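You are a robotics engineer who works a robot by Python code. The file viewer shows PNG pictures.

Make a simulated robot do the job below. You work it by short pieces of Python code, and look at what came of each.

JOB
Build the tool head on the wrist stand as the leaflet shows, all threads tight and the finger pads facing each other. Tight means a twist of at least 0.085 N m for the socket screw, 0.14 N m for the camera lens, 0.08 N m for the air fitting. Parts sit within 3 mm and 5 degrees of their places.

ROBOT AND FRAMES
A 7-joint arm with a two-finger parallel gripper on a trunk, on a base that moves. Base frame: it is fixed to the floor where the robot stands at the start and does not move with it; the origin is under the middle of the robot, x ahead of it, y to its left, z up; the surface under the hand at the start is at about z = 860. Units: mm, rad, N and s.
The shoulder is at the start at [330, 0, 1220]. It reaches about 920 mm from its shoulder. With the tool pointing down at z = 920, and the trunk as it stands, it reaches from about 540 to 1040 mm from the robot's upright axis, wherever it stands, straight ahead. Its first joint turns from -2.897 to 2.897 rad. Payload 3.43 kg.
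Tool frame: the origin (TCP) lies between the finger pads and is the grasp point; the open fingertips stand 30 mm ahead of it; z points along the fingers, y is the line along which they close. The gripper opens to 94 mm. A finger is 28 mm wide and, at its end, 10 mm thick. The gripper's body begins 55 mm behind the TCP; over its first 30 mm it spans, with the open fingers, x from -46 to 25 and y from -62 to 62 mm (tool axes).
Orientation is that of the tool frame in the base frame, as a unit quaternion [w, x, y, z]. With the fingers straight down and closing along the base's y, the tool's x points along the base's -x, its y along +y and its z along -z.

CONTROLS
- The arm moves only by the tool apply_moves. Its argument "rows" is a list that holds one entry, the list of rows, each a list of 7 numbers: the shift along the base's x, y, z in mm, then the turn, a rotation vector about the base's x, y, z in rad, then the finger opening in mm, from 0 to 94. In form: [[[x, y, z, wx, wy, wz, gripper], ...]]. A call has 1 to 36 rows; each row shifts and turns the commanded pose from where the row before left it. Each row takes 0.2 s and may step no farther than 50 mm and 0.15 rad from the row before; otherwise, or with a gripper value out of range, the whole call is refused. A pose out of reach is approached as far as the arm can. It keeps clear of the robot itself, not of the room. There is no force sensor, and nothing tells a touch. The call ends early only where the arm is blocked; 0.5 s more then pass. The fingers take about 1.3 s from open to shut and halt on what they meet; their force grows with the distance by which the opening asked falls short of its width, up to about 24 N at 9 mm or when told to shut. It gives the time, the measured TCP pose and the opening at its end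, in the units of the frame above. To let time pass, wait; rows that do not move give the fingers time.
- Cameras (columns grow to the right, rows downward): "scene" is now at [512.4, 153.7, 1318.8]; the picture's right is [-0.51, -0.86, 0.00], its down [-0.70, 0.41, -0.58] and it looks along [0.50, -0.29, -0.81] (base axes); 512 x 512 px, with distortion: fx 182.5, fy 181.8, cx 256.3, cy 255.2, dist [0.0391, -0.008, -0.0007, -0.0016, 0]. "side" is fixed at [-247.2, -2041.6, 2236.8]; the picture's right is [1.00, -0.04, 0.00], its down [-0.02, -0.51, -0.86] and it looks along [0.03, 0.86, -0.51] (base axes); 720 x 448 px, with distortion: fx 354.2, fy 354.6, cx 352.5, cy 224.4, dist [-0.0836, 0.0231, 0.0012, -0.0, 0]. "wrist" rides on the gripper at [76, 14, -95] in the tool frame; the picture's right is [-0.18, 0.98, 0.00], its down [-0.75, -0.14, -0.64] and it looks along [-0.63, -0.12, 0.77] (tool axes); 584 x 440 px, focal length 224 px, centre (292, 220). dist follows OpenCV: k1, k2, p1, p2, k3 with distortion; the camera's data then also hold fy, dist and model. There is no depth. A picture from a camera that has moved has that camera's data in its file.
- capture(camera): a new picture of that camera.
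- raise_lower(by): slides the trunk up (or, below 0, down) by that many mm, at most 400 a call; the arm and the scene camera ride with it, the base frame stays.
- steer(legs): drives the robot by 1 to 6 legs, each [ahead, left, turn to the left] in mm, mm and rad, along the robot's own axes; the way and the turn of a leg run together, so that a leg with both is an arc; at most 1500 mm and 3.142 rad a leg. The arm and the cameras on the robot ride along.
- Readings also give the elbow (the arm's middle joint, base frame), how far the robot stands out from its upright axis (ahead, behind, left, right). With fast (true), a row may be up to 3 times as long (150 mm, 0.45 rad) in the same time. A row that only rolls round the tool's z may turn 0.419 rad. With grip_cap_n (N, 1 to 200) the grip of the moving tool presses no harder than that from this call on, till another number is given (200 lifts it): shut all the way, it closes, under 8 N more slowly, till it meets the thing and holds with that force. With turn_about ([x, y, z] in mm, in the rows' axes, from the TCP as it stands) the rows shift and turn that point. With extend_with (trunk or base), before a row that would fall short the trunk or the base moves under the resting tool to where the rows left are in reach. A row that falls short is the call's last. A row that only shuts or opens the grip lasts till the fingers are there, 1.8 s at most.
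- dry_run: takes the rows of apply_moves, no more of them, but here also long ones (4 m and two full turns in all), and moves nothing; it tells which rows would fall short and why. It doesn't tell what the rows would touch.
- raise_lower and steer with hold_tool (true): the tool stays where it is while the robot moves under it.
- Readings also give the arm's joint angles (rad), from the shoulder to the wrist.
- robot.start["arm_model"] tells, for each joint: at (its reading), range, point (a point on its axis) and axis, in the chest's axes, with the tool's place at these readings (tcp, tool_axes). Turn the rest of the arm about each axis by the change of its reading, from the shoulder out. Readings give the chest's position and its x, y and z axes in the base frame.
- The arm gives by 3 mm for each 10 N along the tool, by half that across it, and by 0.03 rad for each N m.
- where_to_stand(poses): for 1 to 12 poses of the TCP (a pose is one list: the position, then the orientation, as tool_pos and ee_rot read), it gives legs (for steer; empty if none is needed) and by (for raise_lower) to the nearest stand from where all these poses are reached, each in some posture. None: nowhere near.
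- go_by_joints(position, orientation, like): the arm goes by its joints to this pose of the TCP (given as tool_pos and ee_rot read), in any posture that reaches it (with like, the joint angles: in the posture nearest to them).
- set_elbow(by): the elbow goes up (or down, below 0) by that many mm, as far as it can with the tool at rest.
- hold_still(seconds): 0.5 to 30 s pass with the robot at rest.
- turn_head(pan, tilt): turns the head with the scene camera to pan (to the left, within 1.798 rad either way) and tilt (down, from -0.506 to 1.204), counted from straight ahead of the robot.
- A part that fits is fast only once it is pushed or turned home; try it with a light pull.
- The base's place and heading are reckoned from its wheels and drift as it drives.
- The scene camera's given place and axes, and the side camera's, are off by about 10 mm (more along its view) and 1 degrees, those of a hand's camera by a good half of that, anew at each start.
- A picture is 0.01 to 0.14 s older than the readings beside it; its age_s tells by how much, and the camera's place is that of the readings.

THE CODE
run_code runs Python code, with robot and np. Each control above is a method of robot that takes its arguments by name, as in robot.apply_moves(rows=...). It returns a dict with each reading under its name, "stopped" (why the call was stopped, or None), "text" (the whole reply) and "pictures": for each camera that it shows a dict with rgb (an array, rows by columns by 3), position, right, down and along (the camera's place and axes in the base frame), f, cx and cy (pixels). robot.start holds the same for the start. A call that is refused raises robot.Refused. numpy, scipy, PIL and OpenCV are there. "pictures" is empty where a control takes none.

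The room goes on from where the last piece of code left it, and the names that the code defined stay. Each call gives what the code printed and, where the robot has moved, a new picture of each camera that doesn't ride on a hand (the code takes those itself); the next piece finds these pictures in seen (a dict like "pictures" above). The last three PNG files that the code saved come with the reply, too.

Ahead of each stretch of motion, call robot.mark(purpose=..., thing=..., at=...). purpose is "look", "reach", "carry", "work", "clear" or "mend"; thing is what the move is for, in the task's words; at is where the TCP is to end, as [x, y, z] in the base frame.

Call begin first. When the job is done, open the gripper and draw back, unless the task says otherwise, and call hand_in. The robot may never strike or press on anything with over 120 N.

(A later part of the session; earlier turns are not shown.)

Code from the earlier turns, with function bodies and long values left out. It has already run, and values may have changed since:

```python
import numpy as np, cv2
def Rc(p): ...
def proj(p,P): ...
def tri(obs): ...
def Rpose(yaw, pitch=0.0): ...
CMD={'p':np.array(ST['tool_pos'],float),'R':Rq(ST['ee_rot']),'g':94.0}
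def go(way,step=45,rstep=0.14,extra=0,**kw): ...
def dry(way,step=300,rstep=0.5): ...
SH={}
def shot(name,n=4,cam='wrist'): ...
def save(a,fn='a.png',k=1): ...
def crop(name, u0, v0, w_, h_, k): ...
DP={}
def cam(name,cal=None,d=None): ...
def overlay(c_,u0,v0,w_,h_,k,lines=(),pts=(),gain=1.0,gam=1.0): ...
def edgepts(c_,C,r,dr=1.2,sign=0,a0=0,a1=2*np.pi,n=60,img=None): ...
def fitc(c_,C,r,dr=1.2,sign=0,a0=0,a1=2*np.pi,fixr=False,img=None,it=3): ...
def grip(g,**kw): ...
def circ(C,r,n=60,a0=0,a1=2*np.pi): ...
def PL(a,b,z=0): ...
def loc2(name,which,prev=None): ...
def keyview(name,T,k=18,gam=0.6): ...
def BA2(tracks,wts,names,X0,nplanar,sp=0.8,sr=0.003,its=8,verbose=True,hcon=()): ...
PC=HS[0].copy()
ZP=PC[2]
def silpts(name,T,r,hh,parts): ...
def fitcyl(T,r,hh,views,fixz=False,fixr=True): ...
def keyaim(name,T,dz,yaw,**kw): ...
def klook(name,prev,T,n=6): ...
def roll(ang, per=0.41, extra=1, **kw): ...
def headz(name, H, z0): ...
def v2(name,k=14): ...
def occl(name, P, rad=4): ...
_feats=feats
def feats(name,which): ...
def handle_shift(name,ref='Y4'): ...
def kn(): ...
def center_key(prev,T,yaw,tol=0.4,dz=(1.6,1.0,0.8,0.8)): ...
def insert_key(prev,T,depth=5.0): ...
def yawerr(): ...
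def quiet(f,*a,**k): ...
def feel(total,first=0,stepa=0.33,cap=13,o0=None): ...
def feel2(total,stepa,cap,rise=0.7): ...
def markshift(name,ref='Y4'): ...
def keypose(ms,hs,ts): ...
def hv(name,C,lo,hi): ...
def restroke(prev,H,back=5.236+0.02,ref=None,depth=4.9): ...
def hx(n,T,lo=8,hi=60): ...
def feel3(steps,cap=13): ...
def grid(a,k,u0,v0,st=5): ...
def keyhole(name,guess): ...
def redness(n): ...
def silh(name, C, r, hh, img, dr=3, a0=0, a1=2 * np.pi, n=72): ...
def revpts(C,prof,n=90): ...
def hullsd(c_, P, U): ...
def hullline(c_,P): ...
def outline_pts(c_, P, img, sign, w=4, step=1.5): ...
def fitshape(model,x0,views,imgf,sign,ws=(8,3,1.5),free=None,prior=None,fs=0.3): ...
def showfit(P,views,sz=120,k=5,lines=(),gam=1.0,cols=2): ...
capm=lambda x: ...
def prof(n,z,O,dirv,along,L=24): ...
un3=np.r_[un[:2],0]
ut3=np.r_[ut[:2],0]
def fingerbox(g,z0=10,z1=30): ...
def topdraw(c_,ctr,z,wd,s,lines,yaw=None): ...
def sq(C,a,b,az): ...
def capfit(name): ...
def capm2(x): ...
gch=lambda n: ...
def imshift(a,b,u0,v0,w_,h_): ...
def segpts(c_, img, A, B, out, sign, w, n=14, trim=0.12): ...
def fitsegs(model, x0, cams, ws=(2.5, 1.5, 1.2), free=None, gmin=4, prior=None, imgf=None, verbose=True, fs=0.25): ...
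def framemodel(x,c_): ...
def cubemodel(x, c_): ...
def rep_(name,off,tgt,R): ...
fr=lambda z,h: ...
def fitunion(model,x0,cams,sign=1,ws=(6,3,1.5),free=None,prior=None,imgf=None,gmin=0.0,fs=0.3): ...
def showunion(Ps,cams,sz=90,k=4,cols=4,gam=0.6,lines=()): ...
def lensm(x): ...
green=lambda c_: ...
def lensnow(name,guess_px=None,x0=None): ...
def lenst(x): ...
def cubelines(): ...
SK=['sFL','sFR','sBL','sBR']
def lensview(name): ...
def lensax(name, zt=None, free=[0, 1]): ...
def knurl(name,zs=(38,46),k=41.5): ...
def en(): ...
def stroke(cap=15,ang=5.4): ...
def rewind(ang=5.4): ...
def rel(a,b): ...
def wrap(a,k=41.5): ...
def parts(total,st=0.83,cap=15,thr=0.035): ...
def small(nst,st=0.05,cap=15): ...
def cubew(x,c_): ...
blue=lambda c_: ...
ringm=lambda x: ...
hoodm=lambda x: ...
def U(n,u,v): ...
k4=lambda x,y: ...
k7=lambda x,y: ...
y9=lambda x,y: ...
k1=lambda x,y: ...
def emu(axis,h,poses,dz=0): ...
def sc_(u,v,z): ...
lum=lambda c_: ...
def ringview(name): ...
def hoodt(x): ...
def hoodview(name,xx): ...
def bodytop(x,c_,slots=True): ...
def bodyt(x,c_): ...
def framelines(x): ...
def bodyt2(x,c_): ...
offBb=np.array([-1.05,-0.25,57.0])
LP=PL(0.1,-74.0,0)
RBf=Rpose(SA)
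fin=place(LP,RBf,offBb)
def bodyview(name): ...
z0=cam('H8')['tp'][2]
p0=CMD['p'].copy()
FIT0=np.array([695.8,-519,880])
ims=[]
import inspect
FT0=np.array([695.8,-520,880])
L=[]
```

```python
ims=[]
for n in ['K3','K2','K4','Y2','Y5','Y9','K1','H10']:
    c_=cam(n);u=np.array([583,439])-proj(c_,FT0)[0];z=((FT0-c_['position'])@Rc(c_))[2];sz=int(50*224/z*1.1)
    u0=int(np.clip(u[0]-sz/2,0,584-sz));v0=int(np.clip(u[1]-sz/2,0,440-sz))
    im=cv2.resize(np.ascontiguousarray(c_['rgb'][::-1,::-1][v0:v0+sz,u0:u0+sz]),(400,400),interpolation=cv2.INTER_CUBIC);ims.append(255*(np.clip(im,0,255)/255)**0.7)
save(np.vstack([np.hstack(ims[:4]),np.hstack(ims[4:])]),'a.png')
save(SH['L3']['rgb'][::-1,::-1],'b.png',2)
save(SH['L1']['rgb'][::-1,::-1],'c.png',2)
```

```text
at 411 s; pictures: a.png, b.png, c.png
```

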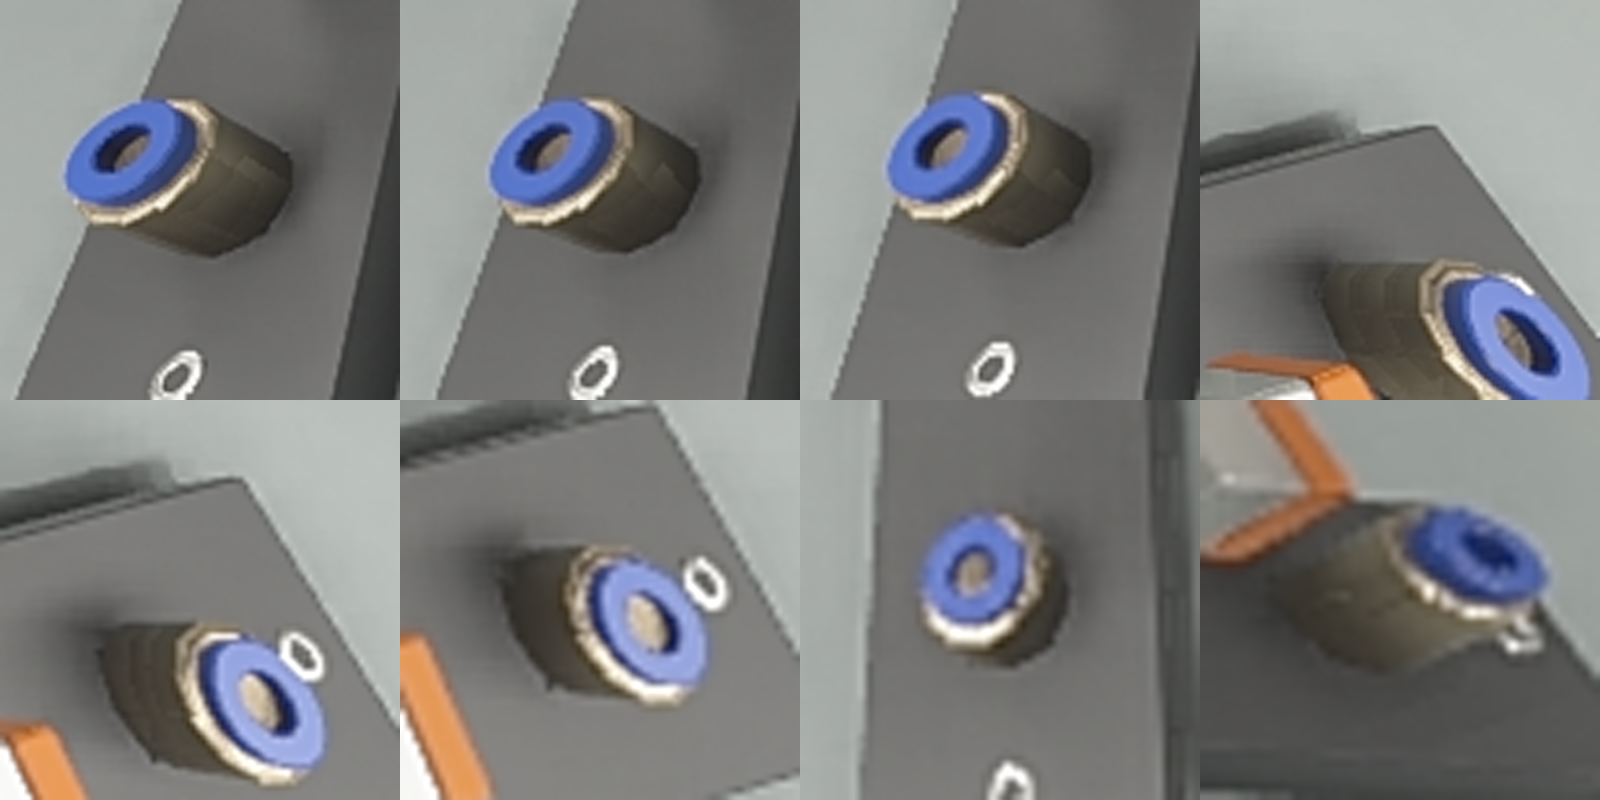

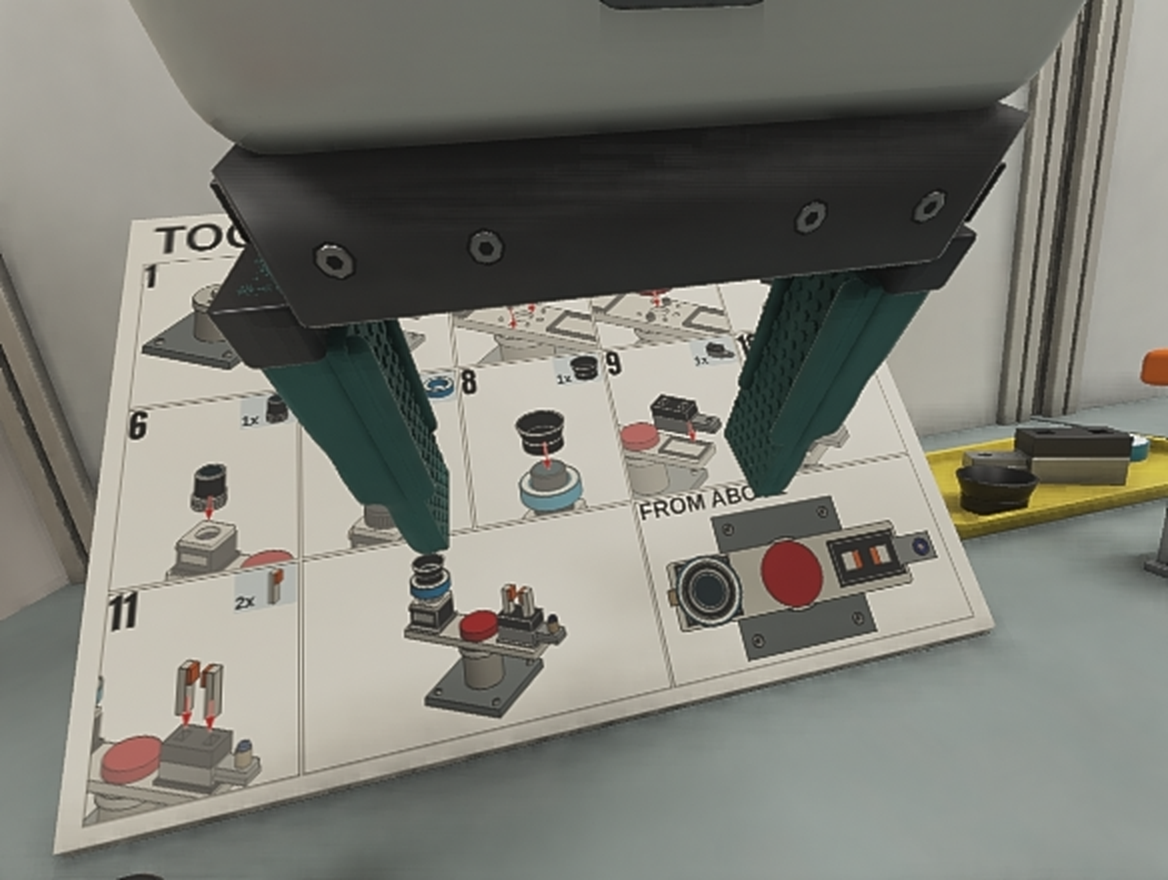

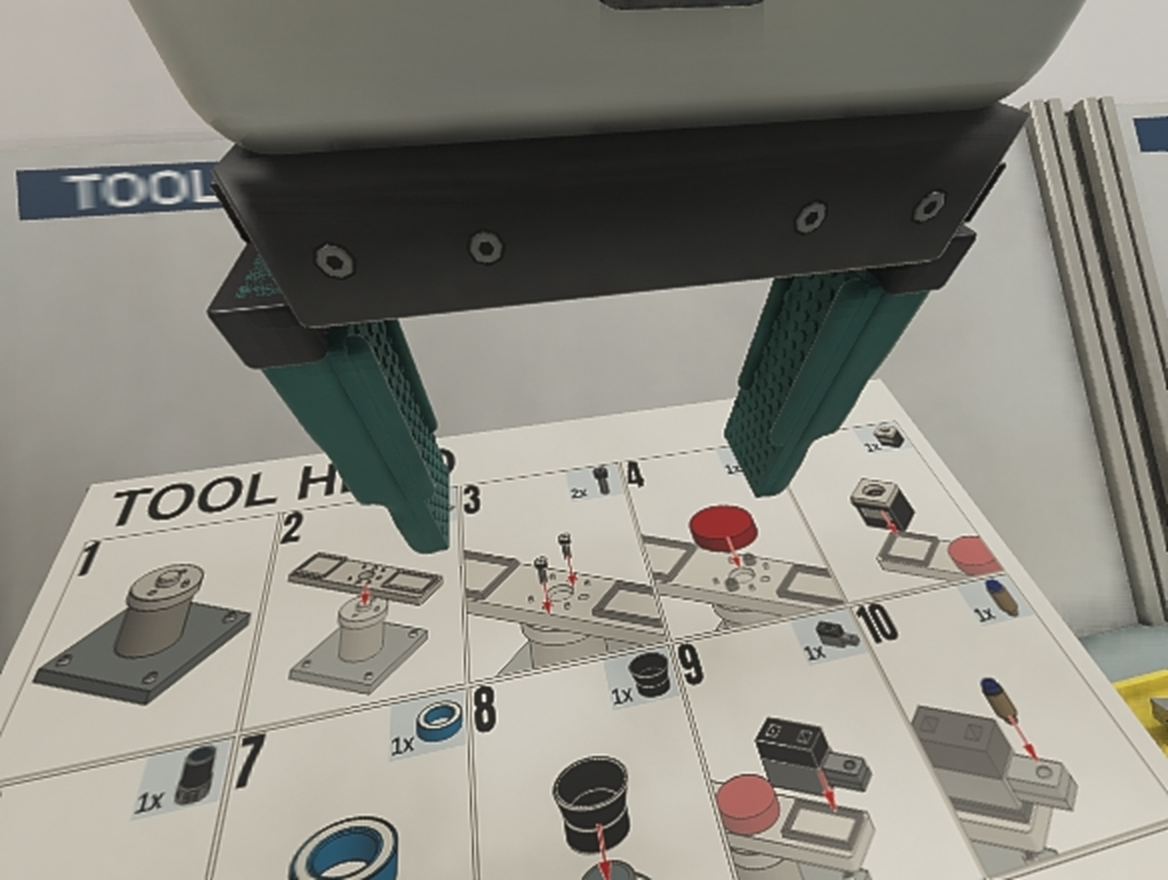

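```python
def blueimg(c_):
    r=c_['rgb'];return (r[...,2]-0.5*(r[...,0]+r[...,1]))*2
def bluem(x): return [revpts(x[:2],[(x[2],x[3]),(x[2],x[4])])]
names=['K3','K2','K4','Y5','Y9','K1','H10','H9','F1']
cams={n:cam(n) for n in names}
for sg in (1,-1):
    x=fitunion(bluem,[695.8,-520,7.2,886,889.8],cams,sign=sg,imgf=blueimg,ws=(5,3,1.5))
    save(showunion(bluem(x),cams,sz=60,k=6,cols=5),'a.png' if sg==1 else 'b.png')
```

```text
fit [696.65, -517.02, 7.32, 888.81, 888.81] {'K3': (60, 0.57), 'K2': (51, 0.42), 'K4': (50, 0.55), 'Y5': (50, 0.67), 'Y9': (32, 0.5), 'K1': (15, 0.85), 'H10': (22, 0.6), 'H9': (24, 0.31), 'F1': (23, 0.28)}
fit [694.47, -520.98, 6.68, 888.28, 888.28] {'K3': (32, 0.28), 'K2': (35, 0.2), 'K4': (30, 0.38), 'Y5': (52, 0.34), 'Y9': (41, 0.78), 'K1': (10, 0.76), 'H10': (19, 0.66), 'H9': (14, 0.63), 'F1': (27, 0.46)}
at 411 s; pictures: a.png, b.png
```

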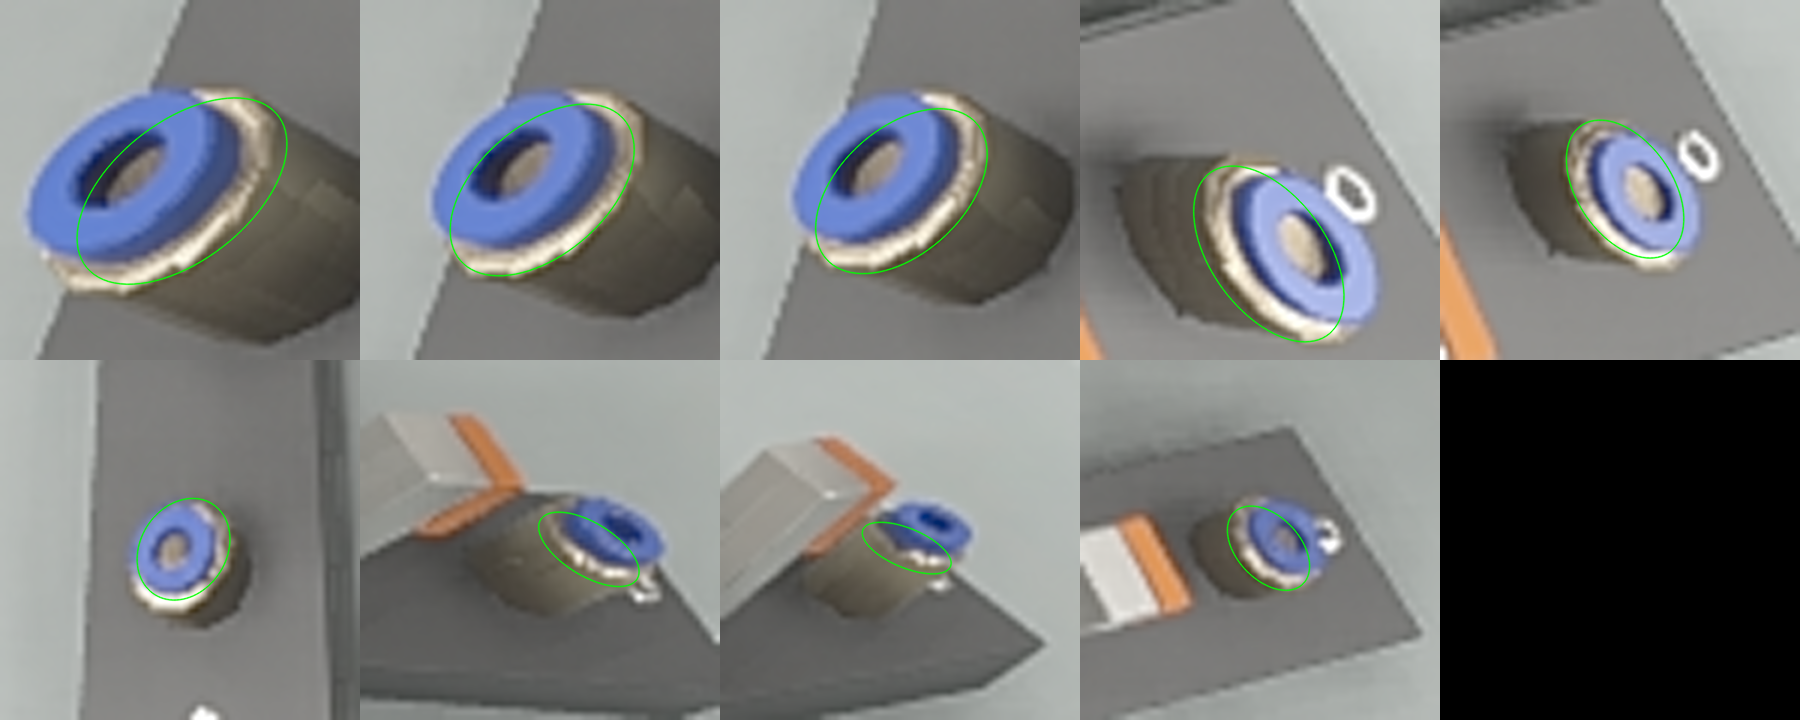

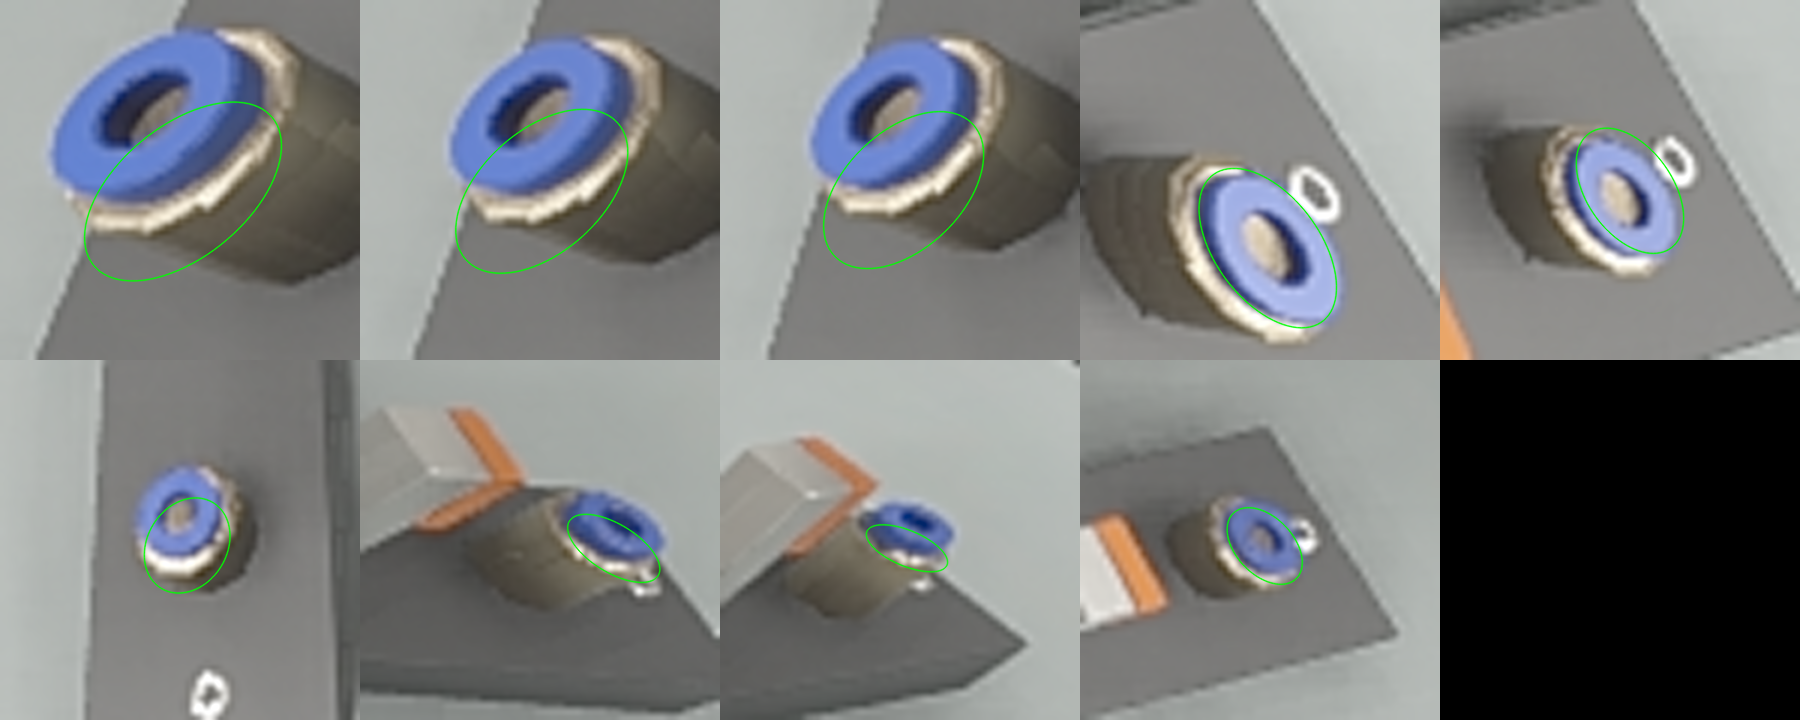

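```python
obs=[]
for n,c_ in cams.items():
    b=blueimg(c_);u=proj(c_,[696,-519,892])[0];yy,xx=np.mgrid[:440,:584]
    m=(b>50)&((xx-u[0])**2+(yy-u[1])**2<30**2)
    from scipy.ndimage import binary_fill_holes
    m=binary_fill_holes(m);obs.append((c_,xx[m].mean(),yy[m].mean()))
X,e=tri(obs);print(X,e)
x=fitunion(bluem,[X[0],X[1],6.9,X[2]-1.5,X[2]+1.5],cams,sign=-1,imgf=blueimg,ws=(3,2,1.5))
save(showunion(bluem(x),cams,sz=60,k=6,cols=5),'a.png');XB=x
```

```text
[ 696.69 -517.65  894.28] [array([-0.86,  1.  ]), array([ 2.5 , -0.52]), array([ 0.65, -1.53]), array([0.87, 0.02]), array([-0.32,  1.56]), array([-0.71,  0.75]), array([-0.37, -0.32]), array([-0.09, -0.01]), array([ 0.44, -0.5 ])]
fit [696.68, -517.93, 5.99, 892.17, 895.62] {'K3': (67, 0.1), 'K2': (59, 0.69), 'K4': (55, 0.71), 'Y5': (52, 0.3), 'Y9': (41, 0.8), 'K1': (30, 0.48), 'H10': (30, 0.32), 'H9': (25, 0.17), 'F1': (27, 0.28)}
at 411 s; pictures: a.png
```

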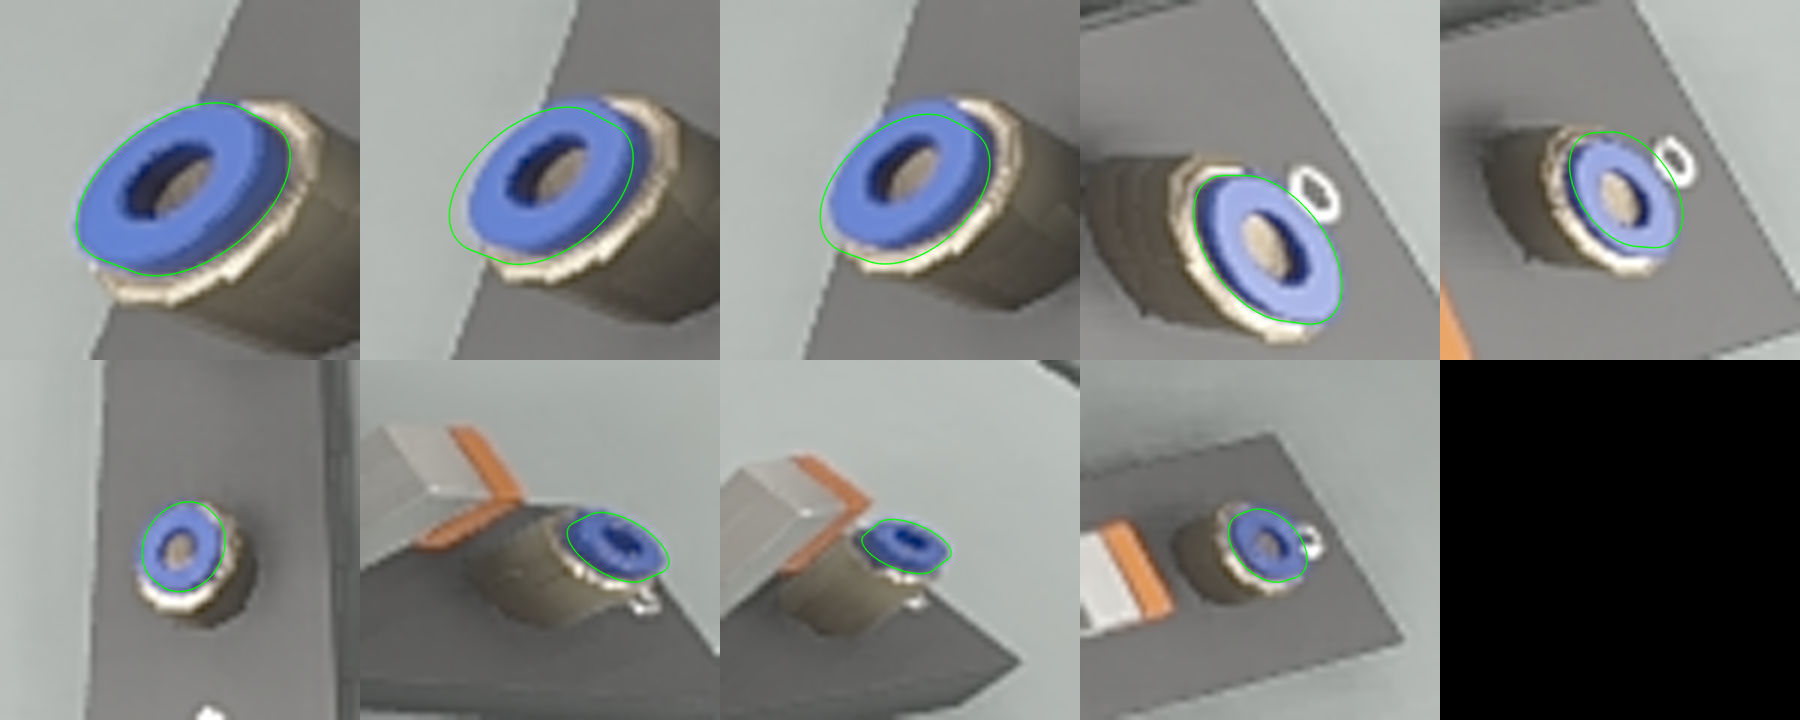

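```python
def poly(C,r,n,a0): 
    an=a0+np.arange(n+1)*2*np.pi/n;return np.array(C,float)+r*np.c_[np.cos(an),np.sin(an),0*an]
ims=[]
for n in ['K3','K2','Y5','Y2']:
    c_=cam(n)
    if n!='Y2': x=fitunion(bluem,XB,{n:c_},sign=-1,imgf=blueimg,ws=(3,2,1.5),free=[0,1])
    else: x=XB
    ims.append(np.vstack([255*(np.clip(topdraw(c_,np.r_[x[:2],z],z,26,16,[circ([x[0],x[1],z],r) for r in (8,)],yaw=0),0,255)/255)**0.6 for z in (891.7,876)]))
save(np.hstack(ims),'a.png')
for n in ['H10','H9','H8','H7']:
    c_=cam(n)
    for z in (965.8,):
        C,r,e=fitc(c_,PL(0.4,-131,z-ZP)*[1,1,0]+[0,0,z],5,dr=2,sign=1);print(n,C.round(2),round(r,2),round(e,2),((C-PC)@un3).round(2),((C-PC)@ut3).round(2))
c_=cam('H10');C,r,e=fitc(c_,PL(0.4,-131,0)*[1,1,0]+[0,0,965.8],5,dr=2,sign=1)
save(overlay(c_,285,245,70,55,12,[(circ(C,r),(0,255,0))],gam=0.7),'b.png')
```

```text
fit [696.62, -517.98, 5.99, 892.17, 895.62] {'K3': (67, 0.09)}
fit [698.07, -518.15, 5.99, 892.17, 895.62] {'K2': (59, 0.11)}
fit [696.48, -518.22, 5.99, 892.17, 895.62] {'Y5': (52, 0.21)}
H10 [ 758.03 -249.64  965.8 ] 5.22 0.07 0.4 -129.98
H9 [ 757.6  -250.24  965.8 ] 5.12 0.14 0.25 -130.7
H8 [ 757.72 -250.31  965.8 ] 5.23 0.11 0.38 -130.71
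H7 [ 757.62 -250.3   965.8 ] 5.1 0.1 0.28 -130.75
at 411 s; pictures: a.png, b.png
```

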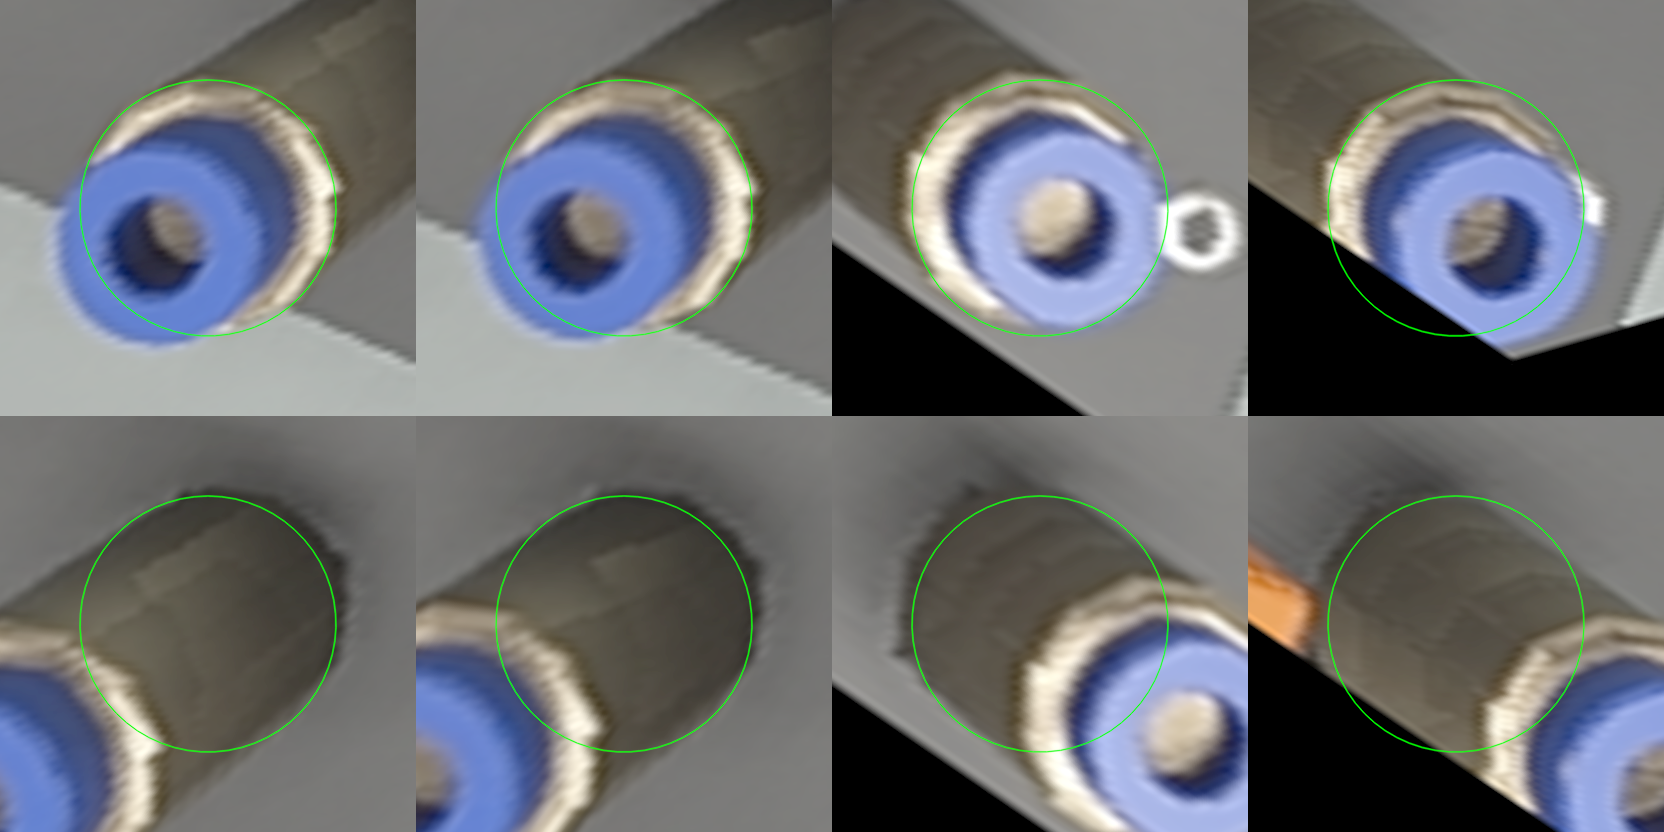

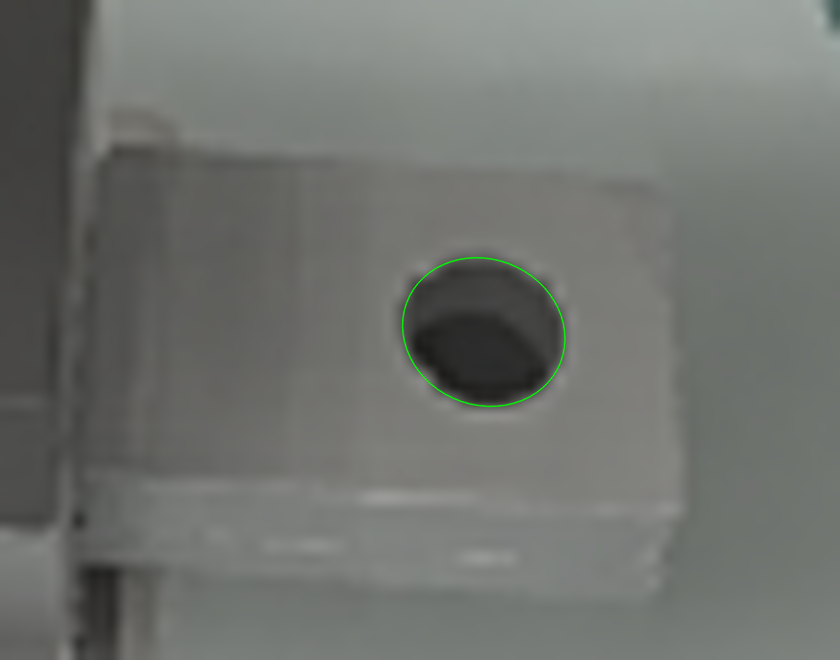

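```python
FT=np.array([696.7,-518.0]);YF=1.466;RF=Rpose(YF)
way=[(np.array([FT[0],FT[1],942.0]),RF,32)]
dry(way+[(np.array([FT[0],FT[1],911.0]),RF,32)])
robot.mark(purpose='reach',thing='air fitting',at=[696.7,-518.0,911.0])
go(way,step=40,extra=1)
shot('I1',6);save(SH['I1']['rgb'][::-1,::-1],'a.png',2)
```

```text
5 every row is in reach
t 414.4 tcp [ 698.  -517.2  943. ] err [1.3 0.8 1. ] rerr(mrad) [1.78 6.99 2.9 ] open 32.1 q [-1.17 -0.93  1.06  2.16  0.78 -1.58 -0.94] stopped None
at 414 s; pictures: scene, side, a.png
```

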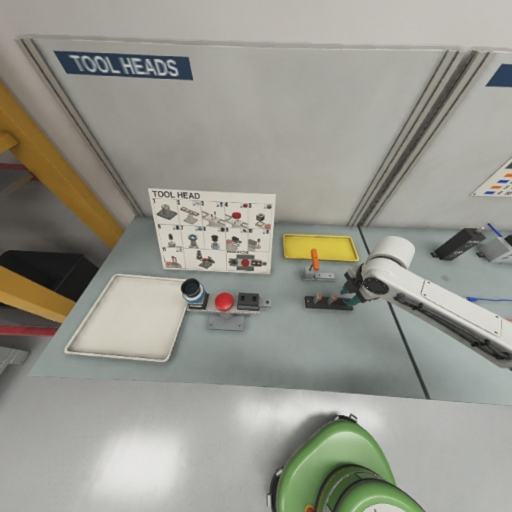

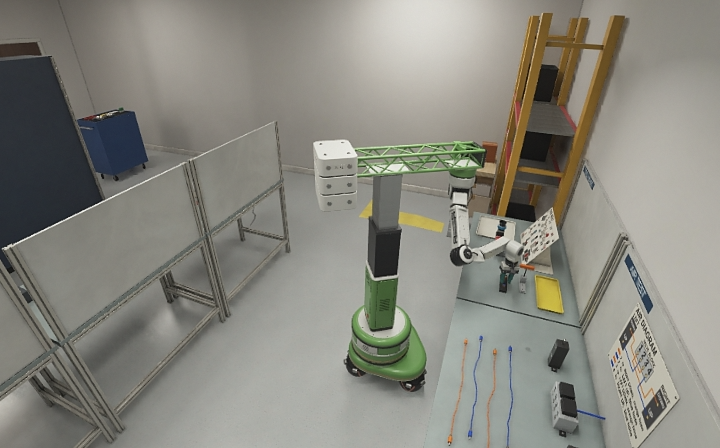

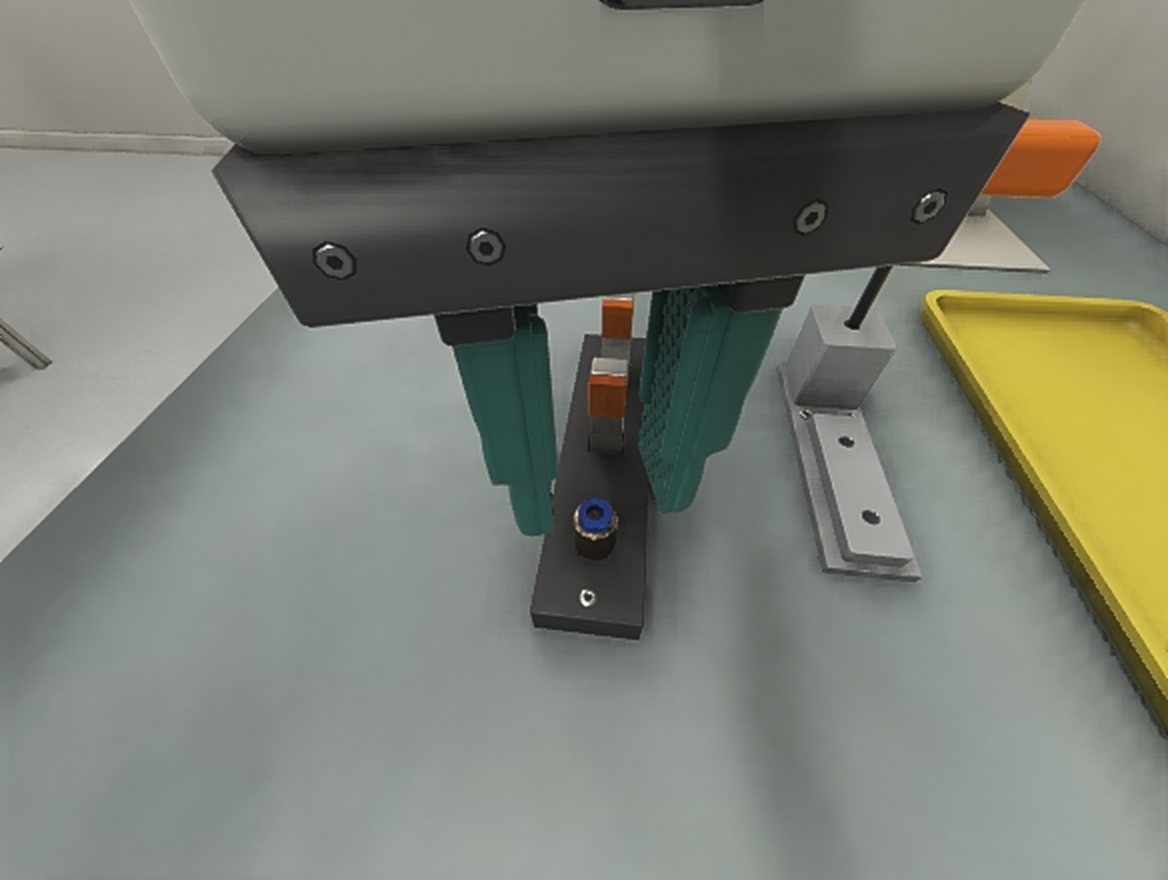

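```python
c_=cam('I1');x=fitunion(bluem,XB,{'I1':c_},sign=-1,imgf=blueimg,ws=(4,2,1.5),free=[0,1])
x2=fitunion(bluem,x,{'I1':c_},sign=-1,imgf=blueimg,ws=(2,1.5),free=[0,1,2])
print('tool frame',c_['tR'].T@(np.r_[x[:2],895.6]-c_['tp']))
a=overlay(c_,270,235,56,56,14,[(hullline(c_,bluem(x)[0]),(0,255,0)),(circ([x[0],x[1],891.7],8),(255,0,0)),(circ([x[0],x[1],875],8),(255,0,0))],gam=0.55)
b=255*(np.clip(topdraw(c_,np.r_[x[:2],891.7],891.7,28,28,[poly([x[0],x[1],891.7],8.3,12,np.radians(9))],yaw=0),0,255)/255)**0.6
save(np.hstack([a,b]),'a.png')
save(255*(np.clip(crop('I1',270,140,70,100,9),0,255)/255)**0.55,'b.png')
```

```text
fit [696.88, -517.57, 5.99, 892.17, 895.62] {'I1': (37, 0.09)}
fit [696.89, -517.57, 5.95, 892.17, 895.62] {'I1': (37, 0.1)}
tool frame [ 0.51  0.98 47.03]
at 414 s; pictures: a.png, b.png
```

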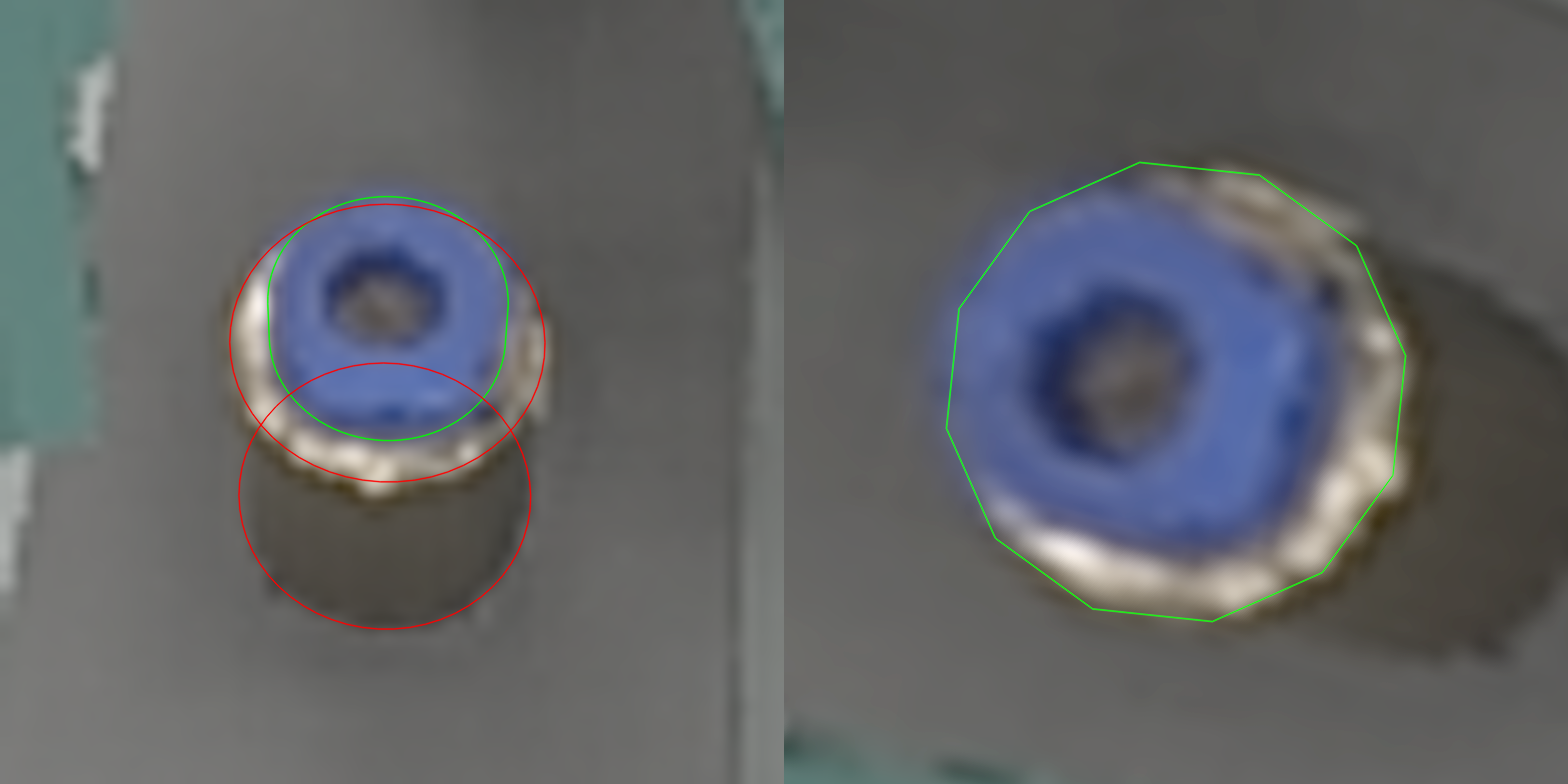

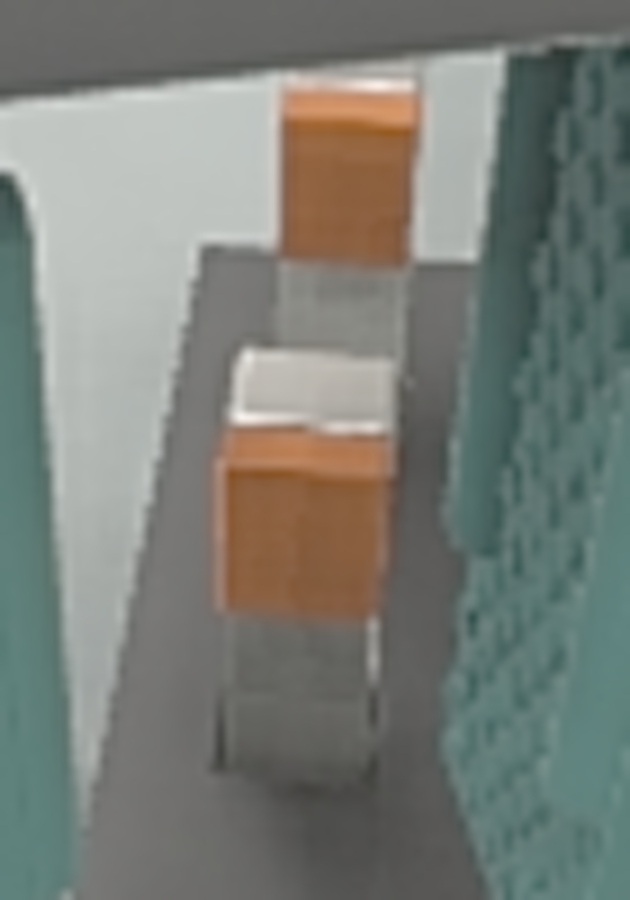

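```python
go([(np.array([696.0,-518.1,909.6]),RF,32)],step=14,extra=1)
shot('I2',6);c_=cam('I2');x=fitunion(bluem,[696.9,-517.6,*XB[2:]],{'I2':c_},sign=-1,imgf=blueimg,ws=(4,2,1.5),free=[0,1])
print('tool frame',c_['tR'].T@(np.r_[x[:2],895.6]-c_['tp']))
save(overlay(c_,250,190,100,100,8,[(hullline(c_,bluem(x)[0]),(0,255,0)),(circ([x[0],x[1],891.7],8),(255,0,0)),(circ([x[0],x[1],875],8),(255,0,0))],gam=0.55),'a.png')
```

```text
t 415.4 tcp [ 696.6 -516.8  911. ] err [0.6 1.3 1.4] rerr(mrad) [1.78 6.99 2.9 ] open 32.1 q [-1.16 -0.9   1.01  2.08  0.73 -1.52 -0.97] stopped None
fit [696.47, -518.33, 5.99, 892.17, 895.62] {'I2': (43, 0.21)}
tool frame [ 1.07 -0.04 15.12]
at 415 s; pictures: scene, side, a.png
```

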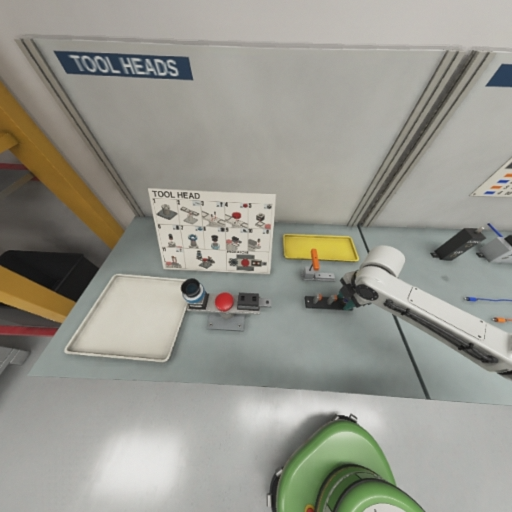

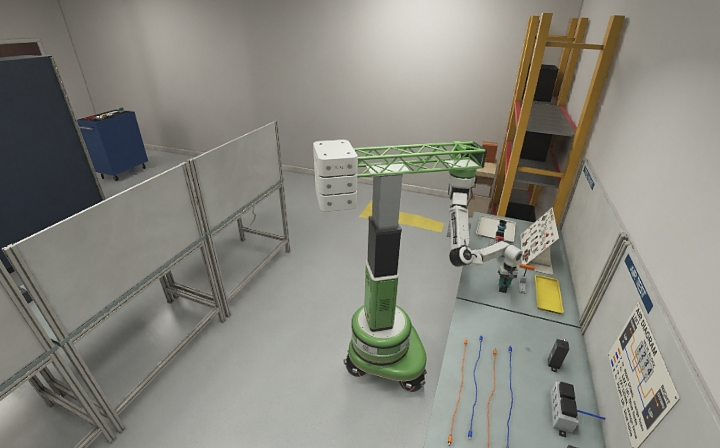

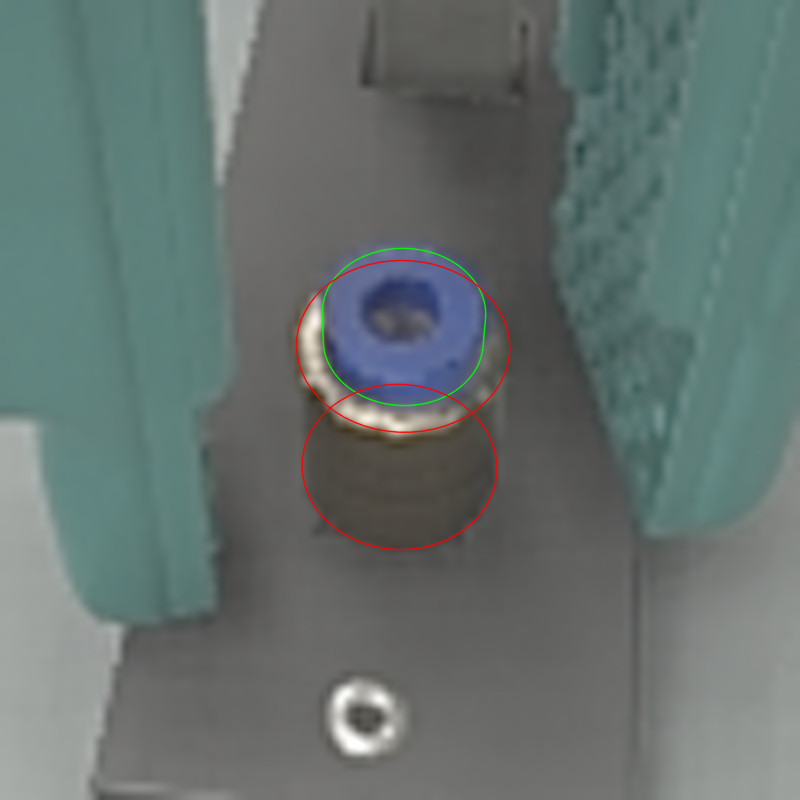

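```python
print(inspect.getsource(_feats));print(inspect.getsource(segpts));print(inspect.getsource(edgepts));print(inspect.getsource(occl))
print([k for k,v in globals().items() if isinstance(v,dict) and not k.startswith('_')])
save(np.vstack([np.hstack([SH[n]['rgb'][::-1,::-1] for n in r]) for r in (['K1','K2','K3'],['Y1','Y9','F1'],['I1','I2','H3'])]),'a.png')
```

```text
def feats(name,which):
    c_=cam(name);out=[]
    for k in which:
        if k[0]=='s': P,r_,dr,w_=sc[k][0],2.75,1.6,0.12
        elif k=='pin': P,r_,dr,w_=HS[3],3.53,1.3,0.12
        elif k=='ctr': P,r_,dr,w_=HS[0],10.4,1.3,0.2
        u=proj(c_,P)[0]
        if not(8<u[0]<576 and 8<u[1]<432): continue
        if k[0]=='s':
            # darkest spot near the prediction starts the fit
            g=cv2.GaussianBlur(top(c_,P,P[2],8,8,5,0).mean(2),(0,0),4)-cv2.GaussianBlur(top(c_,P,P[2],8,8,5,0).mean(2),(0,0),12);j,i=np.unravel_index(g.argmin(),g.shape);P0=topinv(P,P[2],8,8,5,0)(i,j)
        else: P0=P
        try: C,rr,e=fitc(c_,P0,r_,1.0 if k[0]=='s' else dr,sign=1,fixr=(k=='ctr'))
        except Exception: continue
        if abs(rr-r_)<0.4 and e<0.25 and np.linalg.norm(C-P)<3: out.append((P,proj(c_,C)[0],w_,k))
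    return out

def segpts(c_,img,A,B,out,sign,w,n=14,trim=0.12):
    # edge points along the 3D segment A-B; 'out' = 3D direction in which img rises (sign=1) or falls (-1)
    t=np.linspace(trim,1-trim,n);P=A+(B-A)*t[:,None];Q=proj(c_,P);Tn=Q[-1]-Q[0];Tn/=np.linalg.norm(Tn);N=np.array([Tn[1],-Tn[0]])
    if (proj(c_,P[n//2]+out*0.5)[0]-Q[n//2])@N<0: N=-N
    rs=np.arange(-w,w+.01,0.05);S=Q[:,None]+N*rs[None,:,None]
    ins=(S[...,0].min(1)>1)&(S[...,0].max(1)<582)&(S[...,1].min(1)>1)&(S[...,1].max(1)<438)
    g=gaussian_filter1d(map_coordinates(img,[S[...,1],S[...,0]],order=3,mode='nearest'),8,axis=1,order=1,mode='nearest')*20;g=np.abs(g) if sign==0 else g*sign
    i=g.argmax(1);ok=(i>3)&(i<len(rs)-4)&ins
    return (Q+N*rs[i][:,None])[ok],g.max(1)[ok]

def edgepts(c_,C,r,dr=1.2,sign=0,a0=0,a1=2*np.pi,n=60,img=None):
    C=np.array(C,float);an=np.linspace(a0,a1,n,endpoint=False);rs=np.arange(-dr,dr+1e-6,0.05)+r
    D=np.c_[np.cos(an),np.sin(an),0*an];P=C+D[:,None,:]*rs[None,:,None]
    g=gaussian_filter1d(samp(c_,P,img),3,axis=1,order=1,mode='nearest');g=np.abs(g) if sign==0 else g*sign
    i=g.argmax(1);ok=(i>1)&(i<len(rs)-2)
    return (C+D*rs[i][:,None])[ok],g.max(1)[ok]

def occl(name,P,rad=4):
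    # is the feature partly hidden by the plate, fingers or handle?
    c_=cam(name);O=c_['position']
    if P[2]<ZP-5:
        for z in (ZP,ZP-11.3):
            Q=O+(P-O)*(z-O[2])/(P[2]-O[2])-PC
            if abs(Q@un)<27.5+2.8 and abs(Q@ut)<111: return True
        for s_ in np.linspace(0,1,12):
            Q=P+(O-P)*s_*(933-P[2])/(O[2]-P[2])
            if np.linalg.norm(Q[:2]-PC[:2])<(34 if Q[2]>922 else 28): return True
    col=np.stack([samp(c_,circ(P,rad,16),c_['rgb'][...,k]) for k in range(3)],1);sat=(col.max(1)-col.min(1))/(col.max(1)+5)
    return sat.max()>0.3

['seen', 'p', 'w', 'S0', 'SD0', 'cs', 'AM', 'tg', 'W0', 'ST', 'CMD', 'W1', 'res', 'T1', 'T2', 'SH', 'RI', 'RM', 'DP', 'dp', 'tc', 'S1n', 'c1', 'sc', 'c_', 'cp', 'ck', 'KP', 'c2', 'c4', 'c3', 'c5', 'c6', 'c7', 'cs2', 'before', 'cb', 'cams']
at 415 s; pictures: a.png
```

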